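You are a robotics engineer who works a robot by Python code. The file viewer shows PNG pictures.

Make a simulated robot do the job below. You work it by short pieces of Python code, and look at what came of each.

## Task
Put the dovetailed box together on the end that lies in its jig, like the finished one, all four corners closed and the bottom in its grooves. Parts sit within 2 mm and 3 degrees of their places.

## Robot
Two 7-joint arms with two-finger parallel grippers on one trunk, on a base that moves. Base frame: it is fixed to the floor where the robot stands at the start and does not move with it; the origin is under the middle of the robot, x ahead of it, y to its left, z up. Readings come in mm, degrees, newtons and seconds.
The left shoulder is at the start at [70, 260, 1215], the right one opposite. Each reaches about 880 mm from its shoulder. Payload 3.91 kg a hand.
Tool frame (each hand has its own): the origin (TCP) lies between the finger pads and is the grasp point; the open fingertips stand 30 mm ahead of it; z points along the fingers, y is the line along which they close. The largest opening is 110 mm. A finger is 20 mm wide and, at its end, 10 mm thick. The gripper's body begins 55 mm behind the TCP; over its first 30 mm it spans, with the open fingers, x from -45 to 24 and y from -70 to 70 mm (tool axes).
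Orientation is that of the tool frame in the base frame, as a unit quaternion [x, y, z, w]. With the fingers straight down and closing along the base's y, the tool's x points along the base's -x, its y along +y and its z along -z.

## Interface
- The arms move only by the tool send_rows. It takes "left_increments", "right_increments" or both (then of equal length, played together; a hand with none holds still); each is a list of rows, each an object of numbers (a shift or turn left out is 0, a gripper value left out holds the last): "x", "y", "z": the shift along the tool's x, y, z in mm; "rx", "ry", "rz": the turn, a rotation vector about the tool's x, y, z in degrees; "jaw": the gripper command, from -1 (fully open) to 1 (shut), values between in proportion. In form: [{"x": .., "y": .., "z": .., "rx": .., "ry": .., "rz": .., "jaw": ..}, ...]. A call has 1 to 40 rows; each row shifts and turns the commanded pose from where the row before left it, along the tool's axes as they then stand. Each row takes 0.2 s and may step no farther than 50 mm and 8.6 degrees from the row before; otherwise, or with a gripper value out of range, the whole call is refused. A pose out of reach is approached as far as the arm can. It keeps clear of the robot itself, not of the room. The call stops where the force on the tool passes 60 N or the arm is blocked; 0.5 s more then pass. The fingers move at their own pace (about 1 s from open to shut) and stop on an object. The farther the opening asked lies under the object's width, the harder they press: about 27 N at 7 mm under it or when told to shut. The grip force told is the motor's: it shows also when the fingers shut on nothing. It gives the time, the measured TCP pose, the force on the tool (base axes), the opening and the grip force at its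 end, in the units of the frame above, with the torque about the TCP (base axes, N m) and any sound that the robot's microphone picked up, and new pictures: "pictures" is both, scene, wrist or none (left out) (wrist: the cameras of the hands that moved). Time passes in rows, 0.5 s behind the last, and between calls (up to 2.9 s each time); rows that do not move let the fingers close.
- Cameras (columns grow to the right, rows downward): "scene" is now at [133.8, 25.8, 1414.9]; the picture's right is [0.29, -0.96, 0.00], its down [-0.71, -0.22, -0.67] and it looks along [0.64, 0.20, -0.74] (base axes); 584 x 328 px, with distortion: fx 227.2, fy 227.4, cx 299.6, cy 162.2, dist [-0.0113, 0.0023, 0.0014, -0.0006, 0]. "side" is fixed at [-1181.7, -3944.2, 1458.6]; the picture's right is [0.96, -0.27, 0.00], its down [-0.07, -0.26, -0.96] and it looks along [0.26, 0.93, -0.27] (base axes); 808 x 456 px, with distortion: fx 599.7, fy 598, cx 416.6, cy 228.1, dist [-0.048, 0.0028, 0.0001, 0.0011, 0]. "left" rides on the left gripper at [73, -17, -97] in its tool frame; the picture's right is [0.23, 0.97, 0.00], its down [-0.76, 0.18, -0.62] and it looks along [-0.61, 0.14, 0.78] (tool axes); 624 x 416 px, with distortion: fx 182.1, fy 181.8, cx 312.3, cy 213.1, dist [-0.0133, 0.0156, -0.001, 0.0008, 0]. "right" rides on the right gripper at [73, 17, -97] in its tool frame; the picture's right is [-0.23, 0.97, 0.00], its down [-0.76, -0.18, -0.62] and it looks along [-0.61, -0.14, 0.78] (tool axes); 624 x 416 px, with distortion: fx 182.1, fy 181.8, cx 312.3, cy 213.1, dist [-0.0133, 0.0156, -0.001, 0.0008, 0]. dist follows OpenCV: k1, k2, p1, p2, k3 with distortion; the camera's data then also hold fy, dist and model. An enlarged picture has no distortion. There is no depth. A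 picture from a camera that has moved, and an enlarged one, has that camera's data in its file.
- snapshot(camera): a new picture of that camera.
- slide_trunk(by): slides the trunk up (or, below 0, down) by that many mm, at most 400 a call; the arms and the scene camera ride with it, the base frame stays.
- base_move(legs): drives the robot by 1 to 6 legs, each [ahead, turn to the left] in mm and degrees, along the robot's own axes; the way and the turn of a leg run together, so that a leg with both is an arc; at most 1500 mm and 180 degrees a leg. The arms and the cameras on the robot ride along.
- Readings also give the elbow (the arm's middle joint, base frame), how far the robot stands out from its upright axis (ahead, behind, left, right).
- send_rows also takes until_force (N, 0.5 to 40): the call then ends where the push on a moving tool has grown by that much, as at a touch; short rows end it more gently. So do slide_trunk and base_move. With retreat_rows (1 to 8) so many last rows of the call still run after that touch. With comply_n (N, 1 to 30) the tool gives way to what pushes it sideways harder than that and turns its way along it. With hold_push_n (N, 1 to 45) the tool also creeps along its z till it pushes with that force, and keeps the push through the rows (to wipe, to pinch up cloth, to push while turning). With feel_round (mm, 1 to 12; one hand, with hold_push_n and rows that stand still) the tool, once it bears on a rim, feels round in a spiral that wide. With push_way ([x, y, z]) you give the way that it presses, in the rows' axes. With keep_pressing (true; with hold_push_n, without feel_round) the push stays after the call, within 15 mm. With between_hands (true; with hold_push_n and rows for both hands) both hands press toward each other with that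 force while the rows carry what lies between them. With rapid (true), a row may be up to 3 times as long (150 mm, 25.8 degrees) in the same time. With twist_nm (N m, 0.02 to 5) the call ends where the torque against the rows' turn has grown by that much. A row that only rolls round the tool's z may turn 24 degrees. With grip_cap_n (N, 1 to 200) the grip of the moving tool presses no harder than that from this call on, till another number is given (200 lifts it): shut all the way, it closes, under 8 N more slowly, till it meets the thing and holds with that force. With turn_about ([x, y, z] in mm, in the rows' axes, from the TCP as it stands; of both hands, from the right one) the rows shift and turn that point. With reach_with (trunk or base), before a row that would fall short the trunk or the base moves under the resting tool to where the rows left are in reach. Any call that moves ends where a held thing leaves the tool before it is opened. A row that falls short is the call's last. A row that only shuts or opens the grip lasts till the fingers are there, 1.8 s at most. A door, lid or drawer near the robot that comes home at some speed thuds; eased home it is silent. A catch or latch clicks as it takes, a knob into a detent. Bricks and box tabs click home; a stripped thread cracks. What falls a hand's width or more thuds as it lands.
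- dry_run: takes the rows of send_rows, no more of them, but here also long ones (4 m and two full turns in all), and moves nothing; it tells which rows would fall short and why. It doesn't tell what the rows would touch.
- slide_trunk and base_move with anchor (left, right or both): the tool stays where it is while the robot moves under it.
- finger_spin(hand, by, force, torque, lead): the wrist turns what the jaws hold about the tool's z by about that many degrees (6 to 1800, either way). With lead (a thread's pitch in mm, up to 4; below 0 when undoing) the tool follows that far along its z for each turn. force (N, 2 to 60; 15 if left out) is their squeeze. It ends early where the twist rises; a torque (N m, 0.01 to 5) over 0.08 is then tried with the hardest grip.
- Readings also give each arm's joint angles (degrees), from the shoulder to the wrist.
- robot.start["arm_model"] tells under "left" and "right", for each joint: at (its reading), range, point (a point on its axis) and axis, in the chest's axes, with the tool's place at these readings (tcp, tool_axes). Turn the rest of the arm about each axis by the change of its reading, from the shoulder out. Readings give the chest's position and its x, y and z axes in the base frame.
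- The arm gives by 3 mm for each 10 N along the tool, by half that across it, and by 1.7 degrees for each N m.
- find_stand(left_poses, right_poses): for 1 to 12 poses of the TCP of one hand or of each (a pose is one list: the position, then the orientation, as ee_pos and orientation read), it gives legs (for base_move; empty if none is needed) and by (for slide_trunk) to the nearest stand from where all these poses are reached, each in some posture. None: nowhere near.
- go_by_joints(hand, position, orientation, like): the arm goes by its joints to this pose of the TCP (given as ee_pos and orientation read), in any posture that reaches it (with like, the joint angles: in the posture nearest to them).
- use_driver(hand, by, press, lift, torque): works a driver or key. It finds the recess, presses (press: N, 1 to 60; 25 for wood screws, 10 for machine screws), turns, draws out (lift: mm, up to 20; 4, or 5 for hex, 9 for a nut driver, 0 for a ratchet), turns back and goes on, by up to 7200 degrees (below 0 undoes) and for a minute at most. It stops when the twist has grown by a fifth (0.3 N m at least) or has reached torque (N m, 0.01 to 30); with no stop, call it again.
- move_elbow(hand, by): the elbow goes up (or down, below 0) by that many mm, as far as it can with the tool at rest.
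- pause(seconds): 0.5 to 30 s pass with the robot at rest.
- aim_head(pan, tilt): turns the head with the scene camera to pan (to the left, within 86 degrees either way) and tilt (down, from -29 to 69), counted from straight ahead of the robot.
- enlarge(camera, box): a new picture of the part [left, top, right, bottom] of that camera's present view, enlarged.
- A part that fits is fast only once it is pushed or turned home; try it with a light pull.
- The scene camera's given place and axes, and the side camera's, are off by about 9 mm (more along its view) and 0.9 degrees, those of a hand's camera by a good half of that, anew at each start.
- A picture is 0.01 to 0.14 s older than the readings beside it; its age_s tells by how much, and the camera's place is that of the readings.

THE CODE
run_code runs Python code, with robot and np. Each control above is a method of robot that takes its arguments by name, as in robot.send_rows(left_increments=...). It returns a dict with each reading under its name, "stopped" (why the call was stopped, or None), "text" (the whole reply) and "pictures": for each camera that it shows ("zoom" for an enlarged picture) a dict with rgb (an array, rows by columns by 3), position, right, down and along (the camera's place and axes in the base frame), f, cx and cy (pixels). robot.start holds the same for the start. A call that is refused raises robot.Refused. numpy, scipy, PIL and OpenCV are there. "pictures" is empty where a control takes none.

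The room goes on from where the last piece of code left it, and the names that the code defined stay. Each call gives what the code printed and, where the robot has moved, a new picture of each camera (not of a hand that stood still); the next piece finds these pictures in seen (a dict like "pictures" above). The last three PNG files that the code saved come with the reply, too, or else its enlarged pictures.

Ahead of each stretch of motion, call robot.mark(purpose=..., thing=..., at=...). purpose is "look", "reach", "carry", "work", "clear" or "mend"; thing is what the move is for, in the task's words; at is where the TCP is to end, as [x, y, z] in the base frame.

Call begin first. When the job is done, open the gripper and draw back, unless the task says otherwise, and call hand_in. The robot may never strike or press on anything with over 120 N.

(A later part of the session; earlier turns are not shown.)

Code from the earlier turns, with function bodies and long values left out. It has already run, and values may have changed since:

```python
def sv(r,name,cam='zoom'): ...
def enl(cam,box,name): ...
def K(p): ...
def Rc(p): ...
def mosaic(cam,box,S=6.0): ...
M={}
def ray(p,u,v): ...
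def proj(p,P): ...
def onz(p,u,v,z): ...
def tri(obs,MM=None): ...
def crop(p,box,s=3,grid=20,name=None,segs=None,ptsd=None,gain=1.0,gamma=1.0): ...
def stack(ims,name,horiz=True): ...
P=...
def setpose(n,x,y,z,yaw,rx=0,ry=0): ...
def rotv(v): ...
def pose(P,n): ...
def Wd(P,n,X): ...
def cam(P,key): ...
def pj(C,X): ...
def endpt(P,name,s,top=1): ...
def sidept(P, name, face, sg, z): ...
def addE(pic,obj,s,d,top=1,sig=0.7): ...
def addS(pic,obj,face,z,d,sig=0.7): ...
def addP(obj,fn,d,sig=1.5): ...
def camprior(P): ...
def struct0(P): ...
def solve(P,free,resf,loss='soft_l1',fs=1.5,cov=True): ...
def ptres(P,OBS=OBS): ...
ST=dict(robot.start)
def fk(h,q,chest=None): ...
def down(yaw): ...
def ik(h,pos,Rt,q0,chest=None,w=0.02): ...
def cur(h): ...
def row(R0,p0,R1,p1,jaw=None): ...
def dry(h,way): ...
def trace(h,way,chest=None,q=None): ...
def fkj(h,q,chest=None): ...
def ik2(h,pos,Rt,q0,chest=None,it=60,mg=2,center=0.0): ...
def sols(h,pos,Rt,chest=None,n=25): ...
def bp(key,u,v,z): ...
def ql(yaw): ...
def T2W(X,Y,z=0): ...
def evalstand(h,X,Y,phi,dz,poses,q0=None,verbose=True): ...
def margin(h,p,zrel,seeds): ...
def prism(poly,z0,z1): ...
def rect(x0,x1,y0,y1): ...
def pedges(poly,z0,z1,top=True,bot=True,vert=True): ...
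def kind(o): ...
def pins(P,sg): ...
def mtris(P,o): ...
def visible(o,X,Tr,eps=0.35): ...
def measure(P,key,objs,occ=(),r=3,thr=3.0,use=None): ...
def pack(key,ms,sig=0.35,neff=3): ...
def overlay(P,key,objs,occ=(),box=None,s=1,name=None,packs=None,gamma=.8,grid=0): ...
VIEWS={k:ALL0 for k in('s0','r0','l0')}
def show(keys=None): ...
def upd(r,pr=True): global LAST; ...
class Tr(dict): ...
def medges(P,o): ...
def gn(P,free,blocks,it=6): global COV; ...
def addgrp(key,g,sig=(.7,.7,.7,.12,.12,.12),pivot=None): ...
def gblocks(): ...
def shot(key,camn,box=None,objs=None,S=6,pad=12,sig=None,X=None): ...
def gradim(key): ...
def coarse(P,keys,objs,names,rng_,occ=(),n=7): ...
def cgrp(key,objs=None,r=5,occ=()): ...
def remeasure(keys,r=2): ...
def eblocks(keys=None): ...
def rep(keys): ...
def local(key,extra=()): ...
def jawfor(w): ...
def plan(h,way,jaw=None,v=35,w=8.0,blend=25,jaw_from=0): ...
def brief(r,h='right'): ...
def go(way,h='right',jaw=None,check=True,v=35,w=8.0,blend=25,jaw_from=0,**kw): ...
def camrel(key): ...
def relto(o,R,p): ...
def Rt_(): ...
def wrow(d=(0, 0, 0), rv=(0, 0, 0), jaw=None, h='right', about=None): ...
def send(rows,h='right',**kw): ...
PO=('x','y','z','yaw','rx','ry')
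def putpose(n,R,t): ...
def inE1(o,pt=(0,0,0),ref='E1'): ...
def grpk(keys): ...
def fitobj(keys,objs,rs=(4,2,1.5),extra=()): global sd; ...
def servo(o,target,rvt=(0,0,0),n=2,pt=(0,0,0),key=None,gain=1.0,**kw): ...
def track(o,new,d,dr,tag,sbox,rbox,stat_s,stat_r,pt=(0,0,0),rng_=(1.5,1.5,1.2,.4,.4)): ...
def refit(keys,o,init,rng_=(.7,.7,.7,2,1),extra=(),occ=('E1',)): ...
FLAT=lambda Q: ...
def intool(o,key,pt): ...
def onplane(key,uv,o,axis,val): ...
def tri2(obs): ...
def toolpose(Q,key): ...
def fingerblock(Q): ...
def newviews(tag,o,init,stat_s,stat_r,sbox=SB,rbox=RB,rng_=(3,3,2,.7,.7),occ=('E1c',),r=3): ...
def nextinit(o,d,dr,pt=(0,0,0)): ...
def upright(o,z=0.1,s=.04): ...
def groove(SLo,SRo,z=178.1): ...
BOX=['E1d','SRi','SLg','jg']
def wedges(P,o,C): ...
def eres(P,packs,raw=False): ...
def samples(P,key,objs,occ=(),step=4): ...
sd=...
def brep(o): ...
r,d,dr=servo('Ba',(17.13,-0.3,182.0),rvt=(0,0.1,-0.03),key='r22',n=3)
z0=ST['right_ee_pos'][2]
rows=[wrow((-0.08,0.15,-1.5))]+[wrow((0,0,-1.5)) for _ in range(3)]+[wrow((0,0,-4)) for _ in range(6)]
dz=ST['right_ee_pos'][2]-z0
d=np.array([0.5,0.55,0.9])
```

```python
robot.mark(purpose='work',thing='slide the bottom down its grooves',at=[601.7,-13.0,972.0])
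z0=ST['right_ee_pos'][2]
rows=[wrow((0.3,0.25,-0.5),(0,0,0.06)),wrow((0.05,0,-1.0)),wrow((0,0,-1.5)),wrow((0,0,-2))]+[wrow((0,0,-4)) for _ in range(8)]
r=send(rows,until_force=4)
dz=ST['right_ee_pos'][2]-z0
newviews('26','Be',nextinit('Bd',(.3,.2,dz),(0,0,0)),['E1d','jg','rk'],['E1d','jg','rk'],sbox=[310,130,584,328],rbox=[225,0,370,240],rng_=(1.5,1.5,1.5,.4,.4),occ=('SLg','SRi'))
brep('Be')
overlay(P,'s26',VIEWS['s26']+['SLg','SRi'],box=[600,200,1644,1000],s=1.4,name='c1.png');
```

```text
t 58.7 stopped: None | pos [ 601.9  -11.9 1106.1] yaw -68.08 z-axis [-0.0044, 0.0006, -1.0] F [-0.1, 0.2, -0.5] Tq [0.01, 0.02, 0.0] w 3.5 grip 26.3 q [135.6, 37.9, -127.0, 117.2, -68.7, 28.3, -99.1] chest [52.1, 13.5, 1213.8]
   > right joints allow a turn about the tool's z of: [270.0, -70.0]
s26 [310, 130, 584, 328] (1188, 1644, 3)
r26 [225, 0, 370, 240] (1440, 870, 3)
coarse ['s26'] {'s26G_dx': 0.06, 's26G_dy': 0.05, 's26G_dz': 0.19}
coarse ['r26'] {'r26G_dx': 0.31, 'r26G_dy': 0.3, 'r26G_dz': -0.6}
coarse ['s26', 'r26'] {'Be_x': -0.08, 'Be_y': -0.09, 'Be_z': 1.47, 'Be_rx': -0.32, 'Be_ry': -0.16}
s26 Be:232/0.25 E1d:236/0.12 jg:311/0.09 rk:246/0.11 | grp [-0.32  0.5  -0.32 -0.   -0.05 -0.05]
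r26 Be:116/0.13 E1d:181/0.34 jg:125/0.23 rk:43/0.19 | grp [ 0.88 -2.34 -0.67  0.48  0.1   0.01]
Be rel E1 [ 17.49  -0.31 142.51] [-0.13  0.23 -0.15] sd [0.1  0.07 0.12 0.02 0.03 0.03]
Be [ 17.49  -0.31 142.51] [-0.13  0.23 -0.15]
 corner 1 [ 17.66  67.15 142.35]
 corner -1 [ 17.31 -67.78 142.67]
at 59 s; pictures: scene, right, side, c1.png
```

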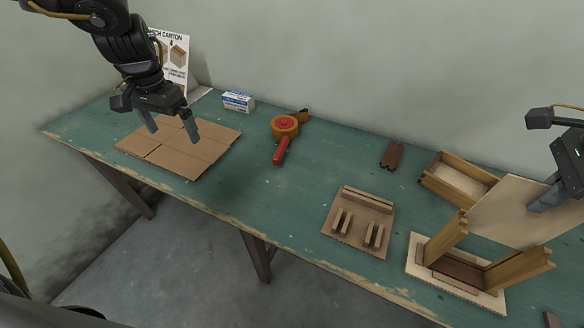

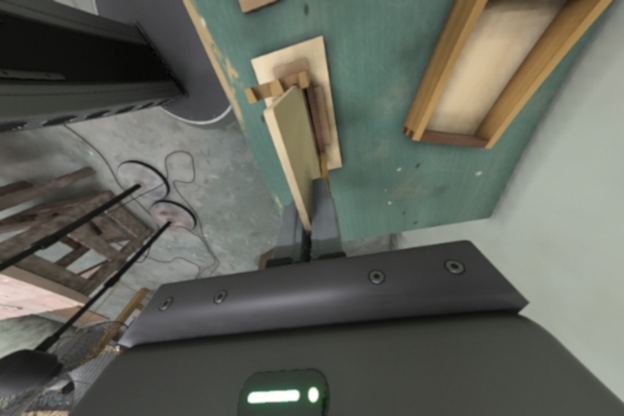

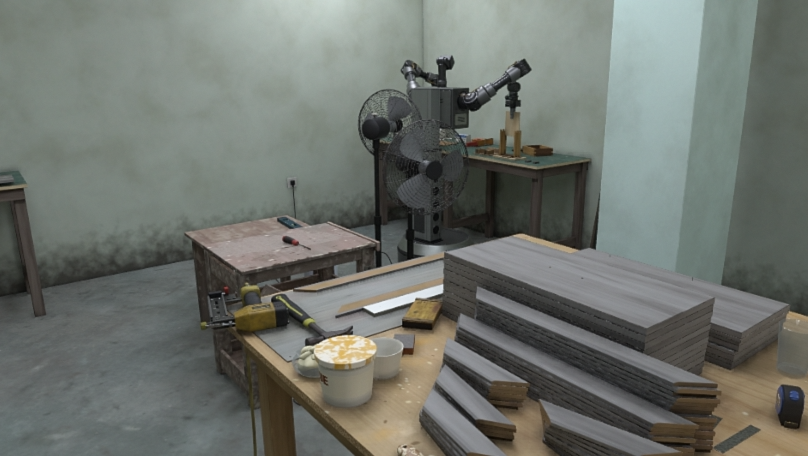

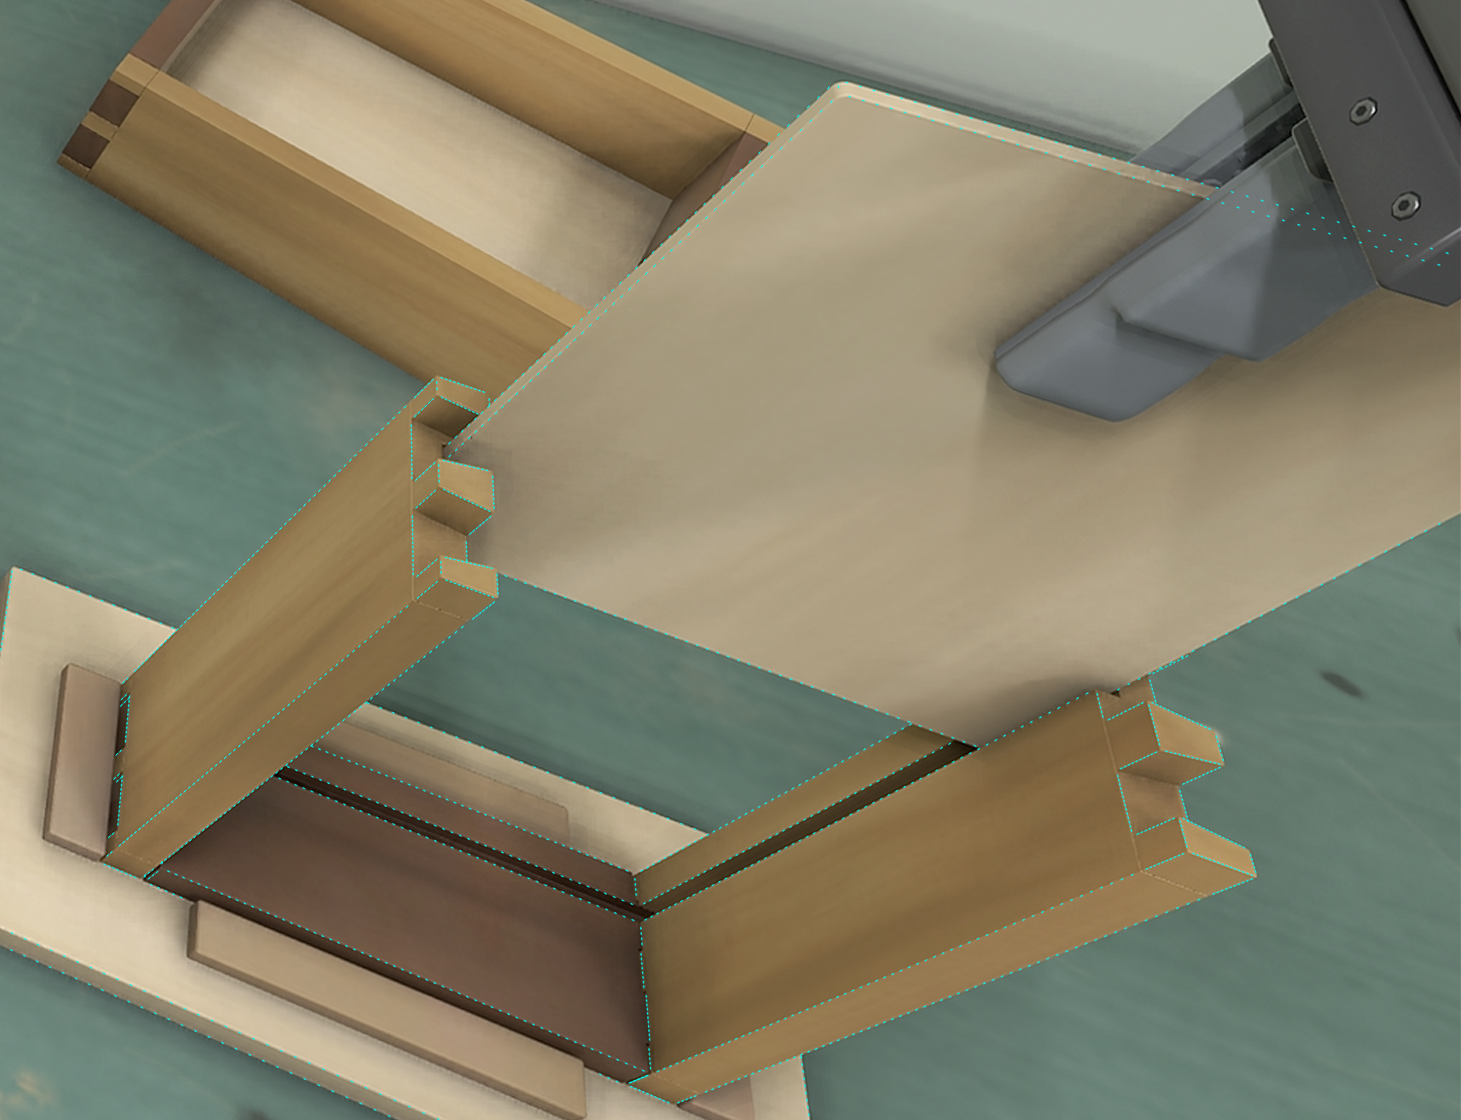

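```python
z0=ST['right_ee_pos'][2]
about=cur('right')[1]-[0,0,152]
rows=[wrow((-0.02,0,-5),(0,-0.007,0),about=about) for _ in range(25)]+[wrow((0,0,-1.5)) for _ in range(10)]
r=send(rows,until_force=5)
r=upd(robot.pause(seconds=0.6),False)
dz=ST['right_ee_pos'][2]-z0
newviews('27','Bf',nextinit('Be',(-.4,0,dz),(0,-.15,0)),['SLg','SRi','jg','rk'],['SLg','jg','rk'],sbox=[310,130,584,328],rbox=[190,0,400,250],rng_=(1,1.5,1.5,.4,.4),occ=('SLg','SRi','E1d'))
brep('Bf')
overlay(P,'s27',VIEWS['s27']+['E1d'],box=[540,300,1584,1100],s=1.4,name='c1.png'); overlay(P,'r27',VIEWS['r27']+['E1d'],s=.8,name='c2.png');
```

```text
t 65.2 stopped: stopped in row 30 (right hand): the force on the tool changed by as much as was asked; the commanded pose now lies on the row's line, as far along as the tool got | pos [600.7 -11.8 976.6] yaw -67.98 z-axis [-0.0005, 0.0028, -1.0] F [-0.6, 0.1, -0.6] Tq [-0.08, 0.03, 0.07] w 3.5 grip 27.5 q [115.6, 40.4, -124.1, 119.1, -66.0, 8.9, -97.4] chest [52.7, 14.3, 1216.9]
   > right joints allow a turn about the tool's z of: [270.0, -70.0]
   > stopped in row 30 (right hand): the force on the tool changed by as much as was asked; the commanded pose now lies on the row's line, as far along as the tool got
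s27 [310, 130, 584, 328] (1188, 1644, 3)
r27 [190, 0, 400, 250] (1500, 1260, 3)
coarse ['s27'] {'s27G_dx': -0.02, 's27G_dy': -0.28, 's27G_dz': 0.1}
coarse ['r27'] {'r27G_dx': 1.7, 'r27G_dy': 0.21, 'r27G_dz': -0.1}
coarse ['s27', 'r27'] {'Bf_x': -0.16, 'Bf_y': 1.67, 'Bf_z': -0.68, 'Bf_rx': 0.4, 'Bf_ry': -0.12}
s27 Bf:90/0.08 SLg:330/0.28 SRi:306/0.28 jg:285/0.15 rk:246/0.24 | grp [ 0.01 -0.62 -0.06  0.07 -0.01 -0.  ]
r27 Bf:105/0.11 SLg:475/0.25 jg:165/0.12 | grp [ 1.76  0.2  -0.02  0.06 -0.08  0.  ]
Bf rel E1 [17.75  0.67 12.46] [ 0.05 -0.08 -0.13] sd [0.09 0.22 0.06 0.03 0.07 0.01]
Bf [17.75  0.67 12.46] [ 0.05 -0.08 -0.13]
 corner 1 [17.9  68.14 12.52]
 corner -1 [ 17.6  -66.79  12.4 ]
at 66 s; pictures: scene, right, side, c1.png, c2.png
```

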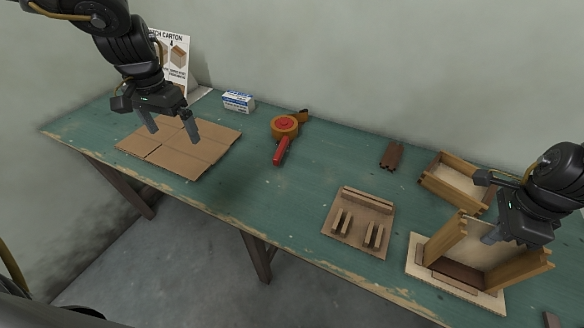

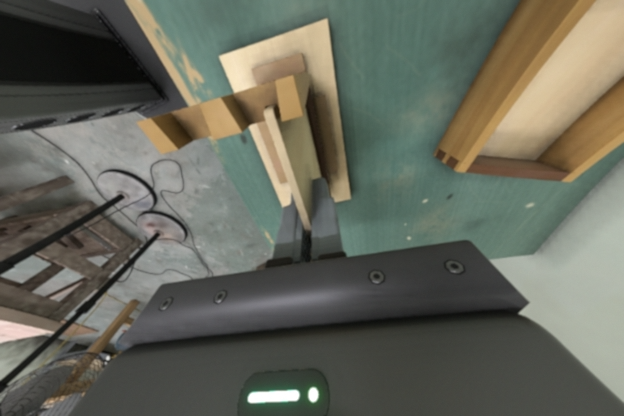

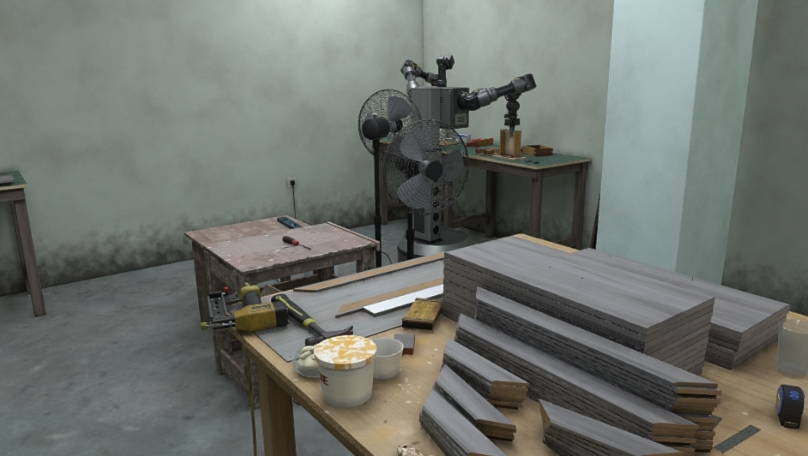

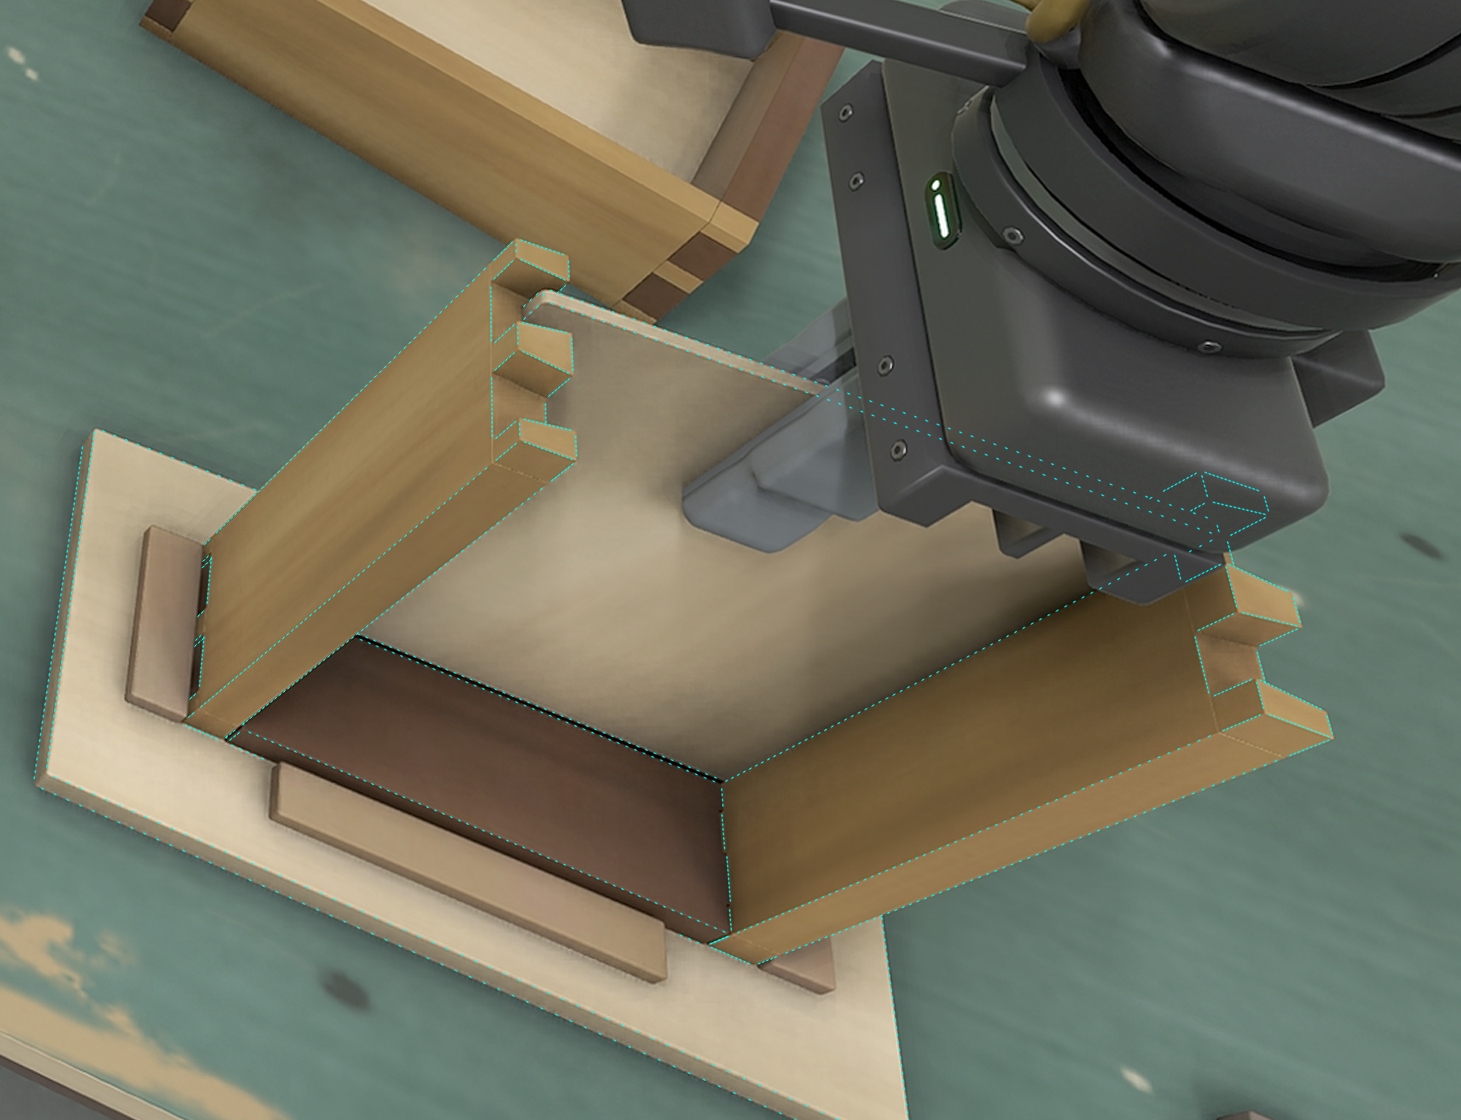

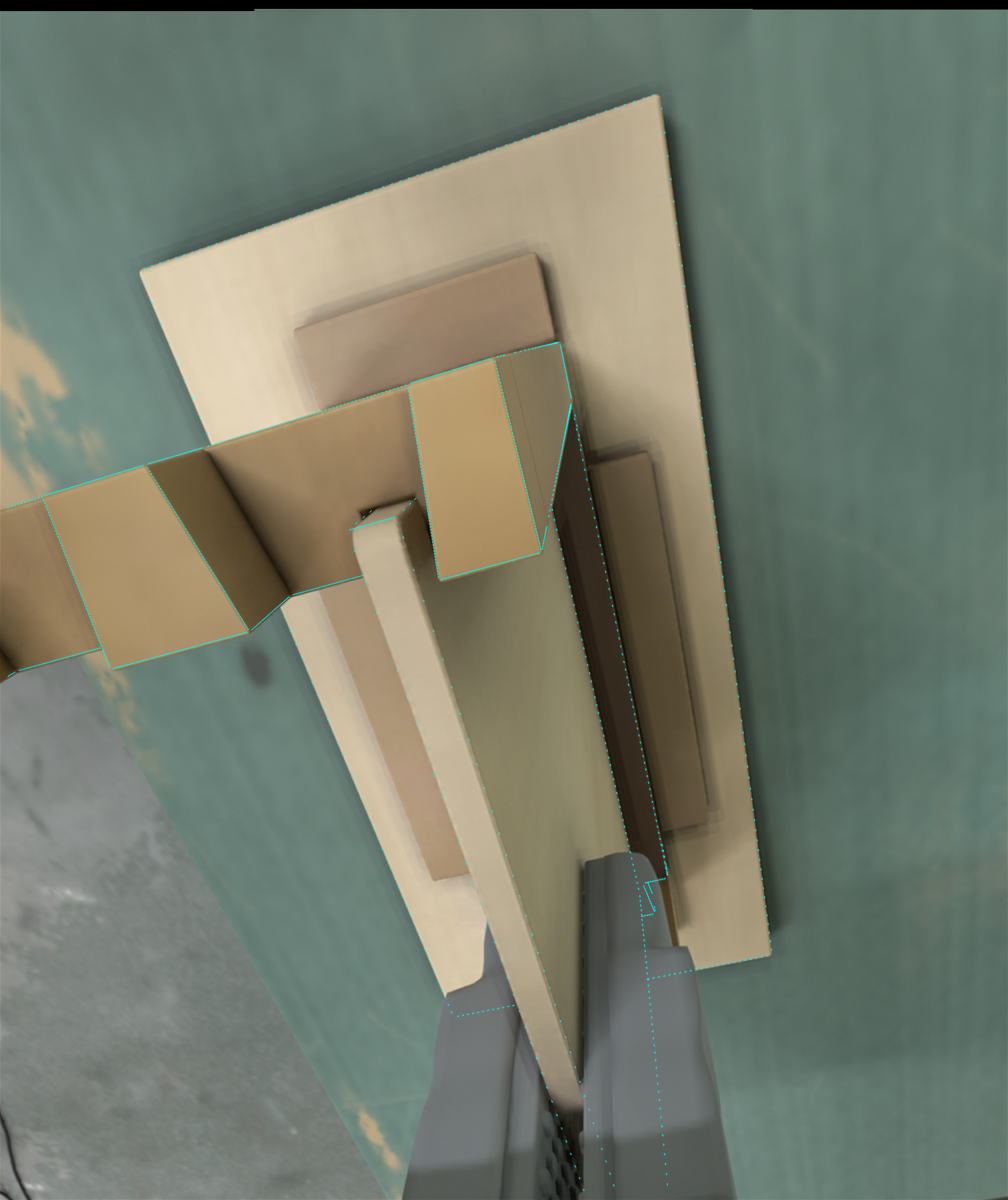

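```python
robot.mark(purpose='mend',thing='bottom resting on the rim of the end groove',at=[600.6,-13.2,977.0])
d=np.array([-0.6,-1.25,0.4])
r=send([wrow((-0.2,-0.4,0.4)),wrow((-0.4,-0.85,0))])
r=upd(robot.pause(seconds=0.6),False)
newviews('28','Bg',nextinit('Bf',d,(0,0,0)),['SLg','SRi','jg','rk'],['SLg','jg','rk'],sbox=[310,130,584,328],rbox=[190,0,400,250],rng_=(1,1.5,1.5,.4,.4),occ=('SLg','SRi','E1d'))
brep('Bg')
stack([overlay(P,'s28',VIEWS['s28']+['E1d'],box=[700,700,1150,1000],s=2.2),overlay(P,'r28',VIEWS['r28']+['E1d'],box=[380,520,740,820],s=2.2)],'c1.png')
```

```text
t 66.5 stopped: None | pos [601.6 -12.5 978.7] yaw -68.08 z-axis [0.0006, 0.0044, -1.0] F [-0.9, -0.2, -1.1] Tq [0.03, -0.01, -0.01] w 3.5 grip 27.1 q [115.7, 40.7, -124.1, 119.3, -66.0, 8.8, -97.4] chest [52.9, 14.2, 1216.9]
   > right joints allow a turn about the tool's z of: [270.0, -70.0]
s28 [310, 130, 584, 328] (1188, 1644, 3)
r28 [190, 0, 400, 250] (1500, 1260, 3)
coarse ['s28'] {'s28G_dx': 0.03, 's28G_dy': -0.22, 's28G_dz': 0.1}
coarse ['r28'] {'r28G_dx': 1.61, 'r28G_dy': 2.29, 'r28G_dz': 0.47}
coarse ['s28', 'r28'] {'Bg_x': 0.05, 'Bg_y': 1.08, 'Bg_z': 0.08, 'Bg_rx': 0.35, 'Bg_ry': -0.08}
s28 Bg:93/0.06 SLg:329/0.31 SRi:302/0.29 jg:285/0.16 rk:245/0.23 | grp [ 0.01 -0.57 -0.08  0.07 -0.01 -0.  ]
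r28 Bg:106/0.07 SLg:522/0.35 jg:167/0.23 | grp [ 1.78  2.4   0.3   0.3  -0.11  0.1 ]
Bg rel E1 [17.73 -0.25 13.08] [ 0.2  -0.19 -0.13] sd [0.08 0.2  0.06 0.03 0.07 0.01]
Bg [17.73 -0.25 13.08] [ 0.2  -0.19 -0.13]
 corner 1 [17.88 67.22 13.31]
 corner -1 [ 17.58 -67.72  12.85]
at 67 s; pictures: scene, side, c1.png
```

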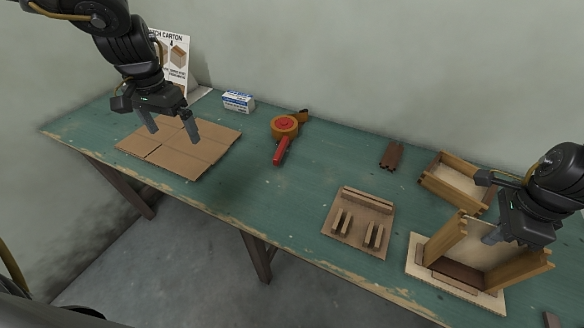

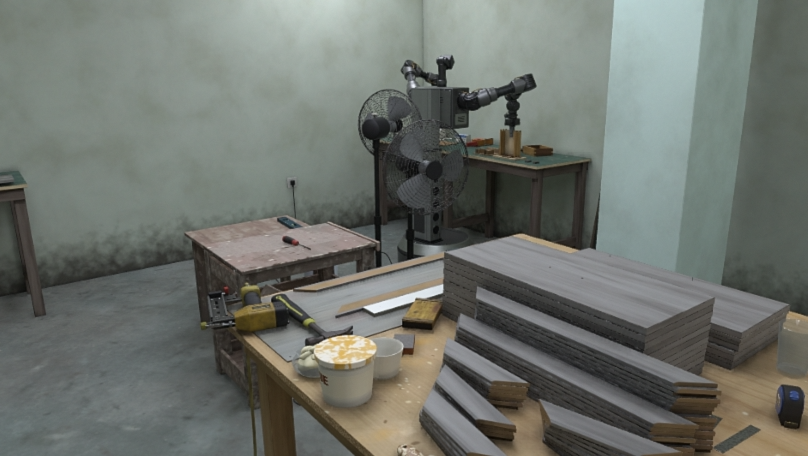

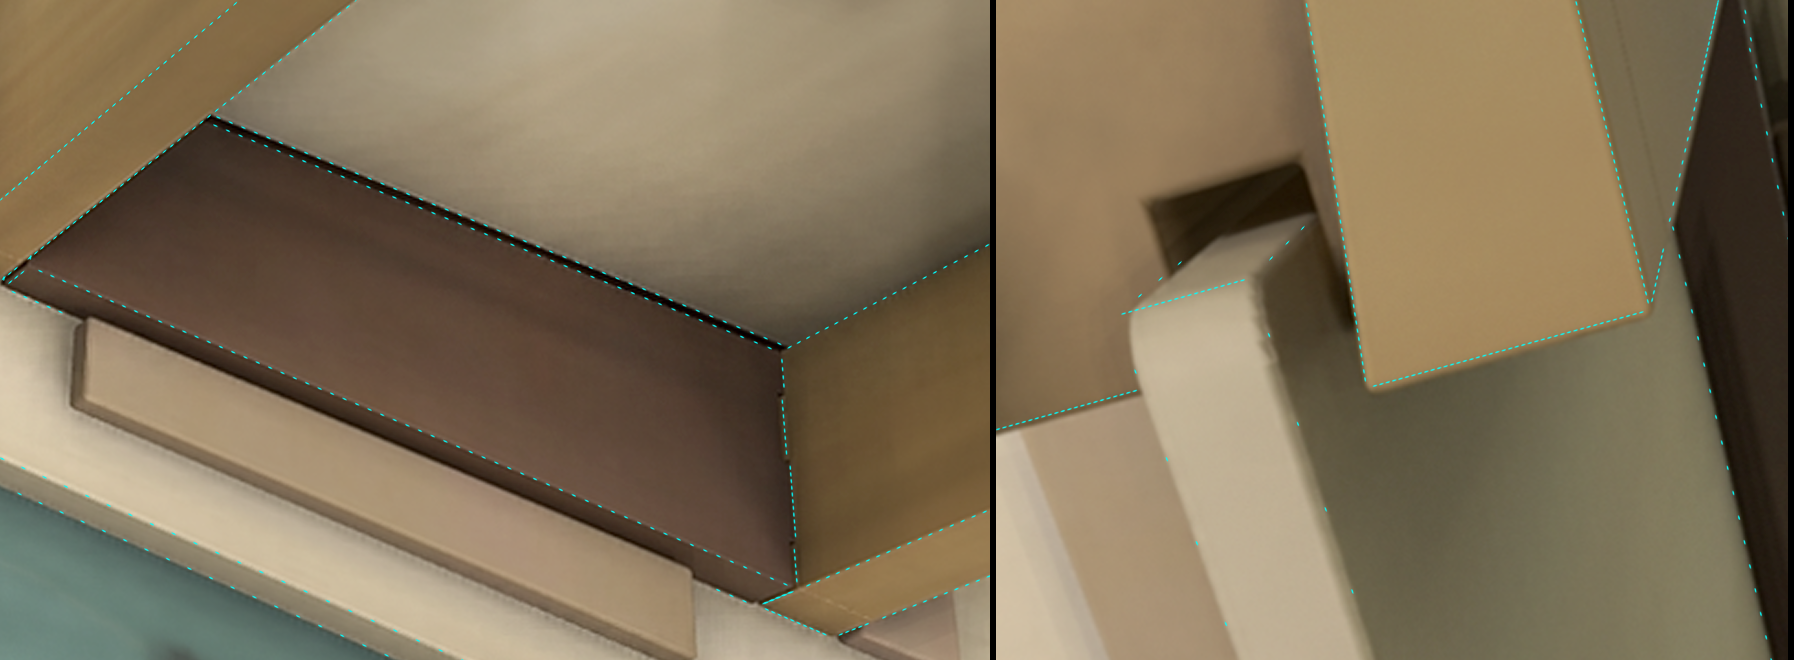

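```python
robot.mark(purpose='work',thing='seat the bottom in the end groove',at=[601.0,-13.0,972.0])
z0=ST['right_ee_pos'][2]
rows=[wrow((-0.55,-0.35,0)),wrow((-0.15,-0.05,-0.7))]+[wrow((0,0,-1.3)) for _ in range(7)]
r=send(rows,until_force=5)
r=upd(robot.pause(seconds=0.6),False)
dz=ST['right_ee_pos'][2]-z0
newviews('29','Bh',nextinit('Bg',(-.6,-.4,dz+.5),(0,0,0)),['SLg','SRi','jg','rk'],['SLg','jg','rk'],sbox=[310,130,584,328],rbox=[190,0,400,250],rng_=(1,1.5,2.5,.4,.4),occ=('SLg','SRi','E1d'))
brep('Bh')
stack([overlay(P,'s29',VIEWS['s29']+['E1d'],box=[700,450,1150,1000],s=1.8),overlay(P,'r29',VIEWS['r29']+['E1d'],box=[380,520,740,820],s=2.2)],'c1.png')
```

```text
t 69.3 stopped: stopped in row 9 (right hand): the force on the tool changed by as much as was asked; the commanded pose now lies on the row's line, as far along as the tool got | pos [600.4 -13.7 972.7] yaw -68.08 z-axis [0.0011, 0.0017, -1.0] F [0.0, -0.3, 0.9] Tq [0.0, 0.04, 0.02] w 3.5 grip 27.4 q [114.9, 40.6, -124.1, 119.3, -65.9, 8.0, -97.3] chest [52.8, 14.3, 1216.8]
   > right joints allow a turn about the tool's z of: [270.0, -70.0]
   > stopped in row 9 (right hand): the force on the tool changed by as much as was asked; the commanded pose now lies on the row's line, as far along as the tool got
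s29 [310, 130, 584, 328] (1188, 1644, 3)
r29 [190, 0, 400, 250] (1500, 1260, 3)
coarse ['s29'] {'s29G_dx': 0.06, 's29G_dy': -0.03, 's29G_dz': 0.39}
coarse ['r29'] {'r29G_dx': -0.16, 'r29G_dy': 1.04, 'r29G_dz': -0.4}
coarse ['s29', 'r29'] {'Bh_x': 0.47, 'Bh_y': 0.15, 'Bh_z': -0.07, 'Bh_rx': -0.22, 'Bh_ry': -0.13}
s29 Bh:49/0.08 SLg:330/0.31 SRi:291/0.26 jg:285/0.14 rk:246/0.21 | grp [ 0.51 -0.56  0.73  0.04  0.06  0.03]
r29 Bh:100/0.12 SLg:496/0.30 jg:162/0.37 | grp [-0.11  1.05 -0.36  0.01  0.02  0.05]
Bh rel E1 [16.83 -0.44  7.36] [ 0.07 -0.05 -0.15] sd [0.18 0.43 0.12 0.04 0.15 0.01]
Bh [16.83 -0.44  7.36] [ 0.07 -0.05 -0.15]
 corner 1 [17.01 67.02  7.43]
 corner -1 [ 16.65 -67.91   7.28]
at 70 s; pictures: scene, right, side, c1.png
```

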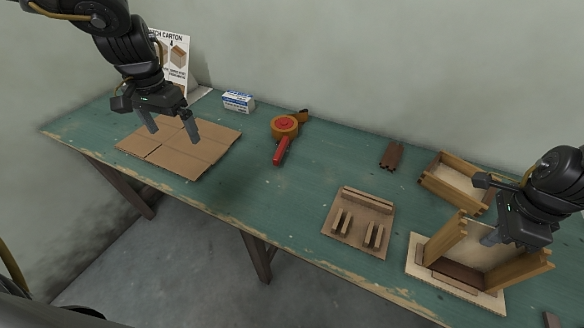

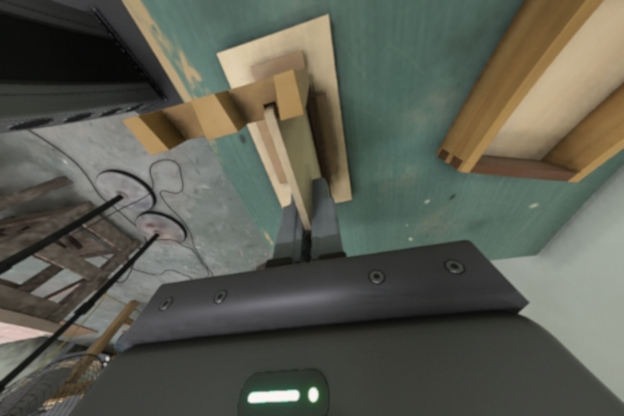

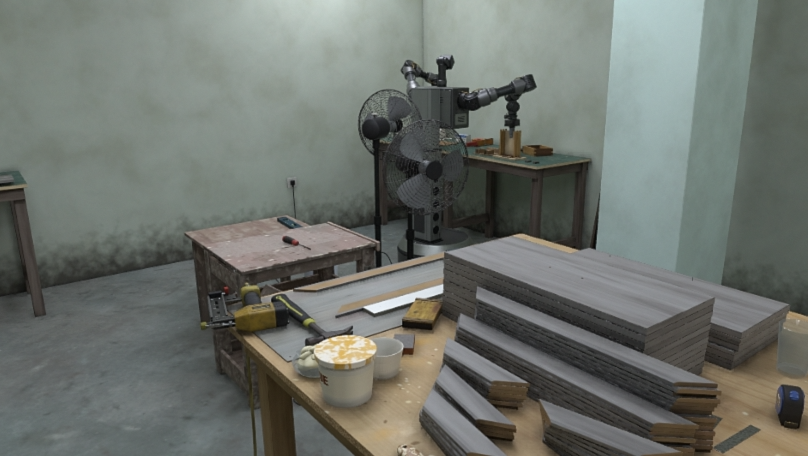

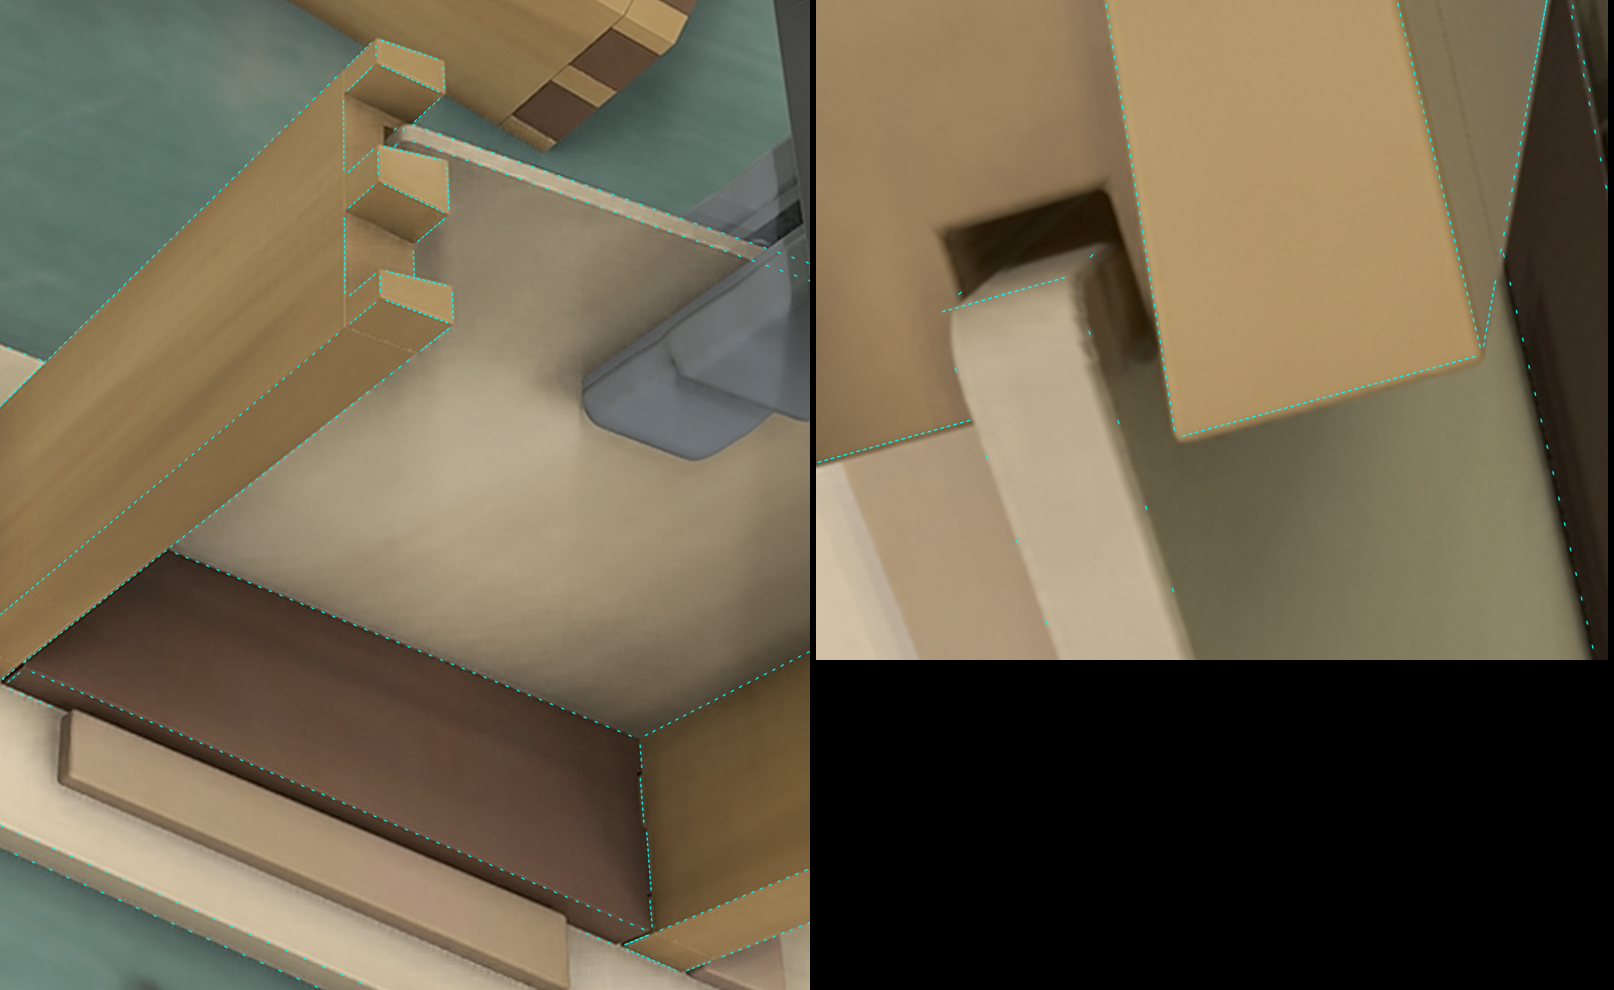

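```python
Rj=Rt_(); zt=P['zt']
print('E2',pose(P,'E2')[1],P['E2_yaw'],(Rj.T@pose(P,'E2')[1]), 'zt',zt)
M['sfull']['grp']='s0G'; M['sfull']['pivot']=M['s0']['pivot']
for n,(u,v,z) in dict(far1=(550,295,zt),far2=(950,281,zt),floor1=(1200,490,0),floor2=(1450,474,0)).items(): print(n,(Rj.T@bp('sfull',u,v,z))[:2])
for k,uv in(('s21',(640,83)),('s21',(1592,362)),('s0',(200,104)),('s0',(900,73))): print(k,(Rj.T@bp(k,*uv,zt))[:2])
def tool2pix(sk,rk,X):
    R,p=camrel(rk); return pj(cam(P,sk),np.array(X,float)@R.T+p)
ims=[]
for sk,rk in(('s15','r15'),('s13','r13'),('s24','r24')):
    pts=[[x,17,z] for x in(73,90,100,110) for z in(-97,-110,-125)]; uv=tool2pix(sk,rk,pts); c=uv.mean(0)
    ims.append(crop(M[sk],[c[0]-130,c[1]-130,c[0]+130,c[1]+130],2,grid=0,ptsd=[(u,(255,0,0)) for u in uv]))
stack(ims,'c1.png')
crop(M['sfull'],[1100,380,1460,600],3,grid=20,name='c2.png',gamma=.7);
```

```text
E2 [825.62 303.96 800.47] 106.56812195958364 [879.21 -31.97 800.47] zt 800.929038777775
far1 [988.8  239.83]
far2 [ 980.48 -477.94]
floor1 [  989.47 -1470.24]
floor2 [  986.02 -2279.84]
s21 [ 992.33 -108.68]
s21 [ 982.35 -608.16]
s0 [980.35  50.78]
s0 [ 982.25 -478.52]
at 70 s; pictures: c1.png, c2.png
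```

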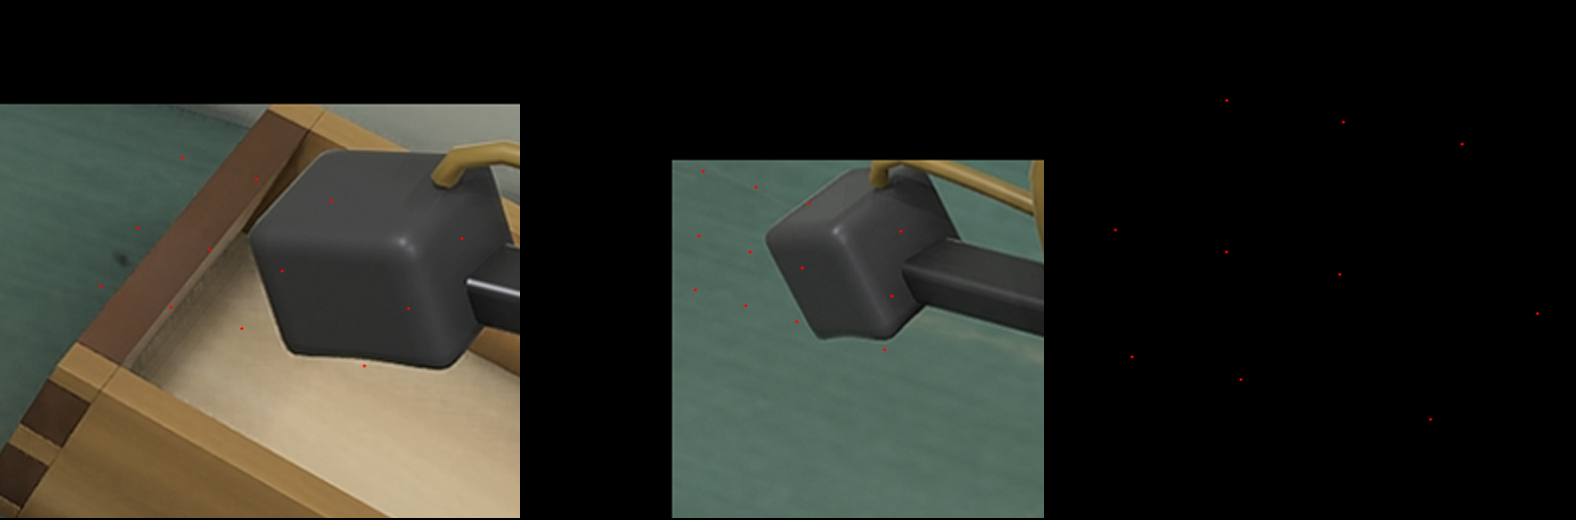

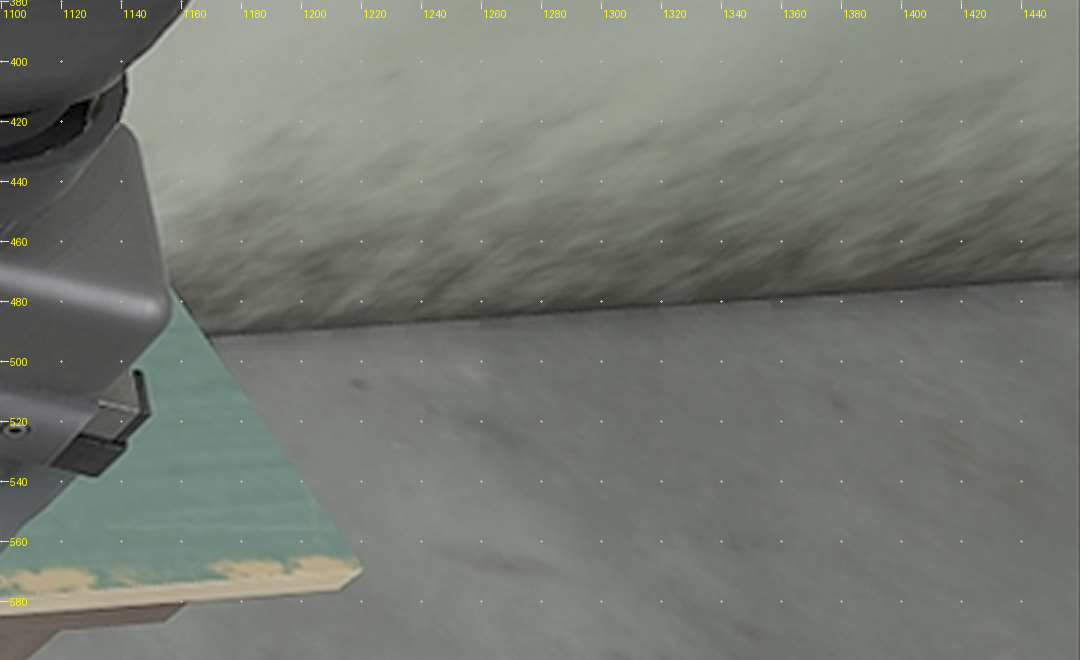

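```python
E2g=Wd(P,'E2',[0,15,0]); YE=P['E2_yaw']-90-180; print(E2g,YE,Rj.T@E2g)
hd=ST['robot x, y, heading']; Rb=rotv([0,0,hd[2]])
for fw in(130,150):
    c=np.array([hd[0],hd[1],0])+Rb@np.array([fw,0,0])
    for z in(832,950):
        q,e,pts=ik2('right',Rb.T@(np.r_[E2g[:2],z]-c),Rb.T@down(YE),[107,2,-124,71,-64,27,-42.],[0,0,1215],center=15); print(fw,z,np.round(q),round(e,1))
R0,p0=cur('right')
robot.mark(purpose='clear',thing='bottom',at=[float(p0[0]),float(p0[1]),1062.])
rows,_=plan('right',[(np.r_[p0[:2],1062],R0)],v=32)
r=send([dict(jaw=jawfor(26))]+rows)
shot('s30','scene',[310,130,584,328]); shot('r30','right',[200,0,400,250])
for o,src in(('SLh','SLg'),('SRj','SRi'),('E1e','E1d'),('Bi','Bh')): putpose(o,*pose(P,src))
BOX=['E1e','SRj','SLh','Bi','jg']
VIEWS['s30']=BOX+['rk','E2']; VIEWS['r30']=list(BOX)
for k in('s30','r30'): cgrp(k,r=3); local(k)
def fitbox(keys,objs,rs=(3,2,1.5),pri=()):
    global sd
    for rr in rs:
        remeasure(keys,rr); c,sd=gn(P,grpk(keys)+[o+'_'+k for o in objs for k in PO],eblocks(keys)+gblocks()+list(pri))
    rep(keys)
    for o in objs: print(o,*inE1(o),'top',inE1(o,(0,0,190 if o[0]=='S' else 175))[0] if o[0]!='E' else '')
fitbox(['s30','r30'],['E1e','SRj','SLh','Bi'],pri=[upright('E1e',0),upright('SRj',s=.3),upright('SLh',s=.3),lambda Q:[(inE1q(Q,'Bi')[0]-17.1)/.3,Q['Bi_rx']/.05]] if (inE1q:=(lambda Q,o:Rt_().T@(pose(Q,o)[1]-pose(Q,'E1')[1]))) else ())
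overlay(P,'s30',VIEWS['s30'],box=[540,300,1584,1100],s=1.4,name='c1.png'); overlay(P,'r30',VIEWS['r30'],s=.8,name='c2.png');
```

```text
[811.24 299.68 800.48] -163.43187804041636 [864.28 -30.47 800.48]
130 832 [  84.   -7. -126.   28.  -66.   27.  -35.] 0.6
130 950 [  99.   -2. -124.   44.  -71.   30.  -28.] 0.3
150 832 [  85.   -0. -117.   42.  -68.   16.  -30.] 0.2
150 950 [ 100.    3. -121.   56.  -70.   25.  -22.] 0.1
t 72.2 stopped: None | pos [ 600.9  -15.3 1061.5] yaw -68.08 z-axis [0.0006, 0.0044, -1.0] F [0.0, -0.4, 0.5] Tq [0.0, -0.02, -0.02] w 25.6 grip 0.1 q [125.3, 41.4, -119.7, 119.4, -72.8, 20.0, -97.9] chest [52.8, 14.3, 1216.9]
   > right joints allow a turn about the tool's z of: [270.0, -70.0]
s30 [310, 130, 584, 328] (1188, 1644, 3)
r30 [200, 0, 400, 250] (1500, 1200, 3)
coarse ['s30'] {'s30G_dx': 0.14, 's30G_dy': -0.12, 's30G_dz': -0.04}
coarse ['r30'] {'r30G_dx': 0.69, 'r30G_dy': -0.04, 'r30G_dz': 0.55}
s30 Bi:121/0.12 E1e:124/0.14 E2:127/0.07 SLh:328/0.09 SRj:352/0.17 jg:284/0.09 rk:246/0.11 | grp [ 0.04  0.25  0.27  0.01  0.01 -0.04]
r30 Bi:128/0.48 E1e:156/1.26 SLh:398/0.31 SRj:209/0.46 jg:169/0.09 | grp [ 1.08 -0.06  0.25  0.01 -0.02  0.07]
E1e [ 0.61 -0.05  0.05] [ 0.   -0.02 -0.12] top 
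SRj [  0.47 -70.04   0.04] [ 0.04  0.03 -0.22] top [  0.58 -70.16 190.04]
SLh [ 0.78 69.48  0.12] [ 0.08  0.05 -0.17] top [  0.94  69.21 190.12]
Bi [17.14 -0.51  7.1 ] [ 0.04  0.04 -0.22] top [ 17.27  -0.64 182.1 ]
at 72 s; pictures: scene, right, side, c1.png, c2.png
```

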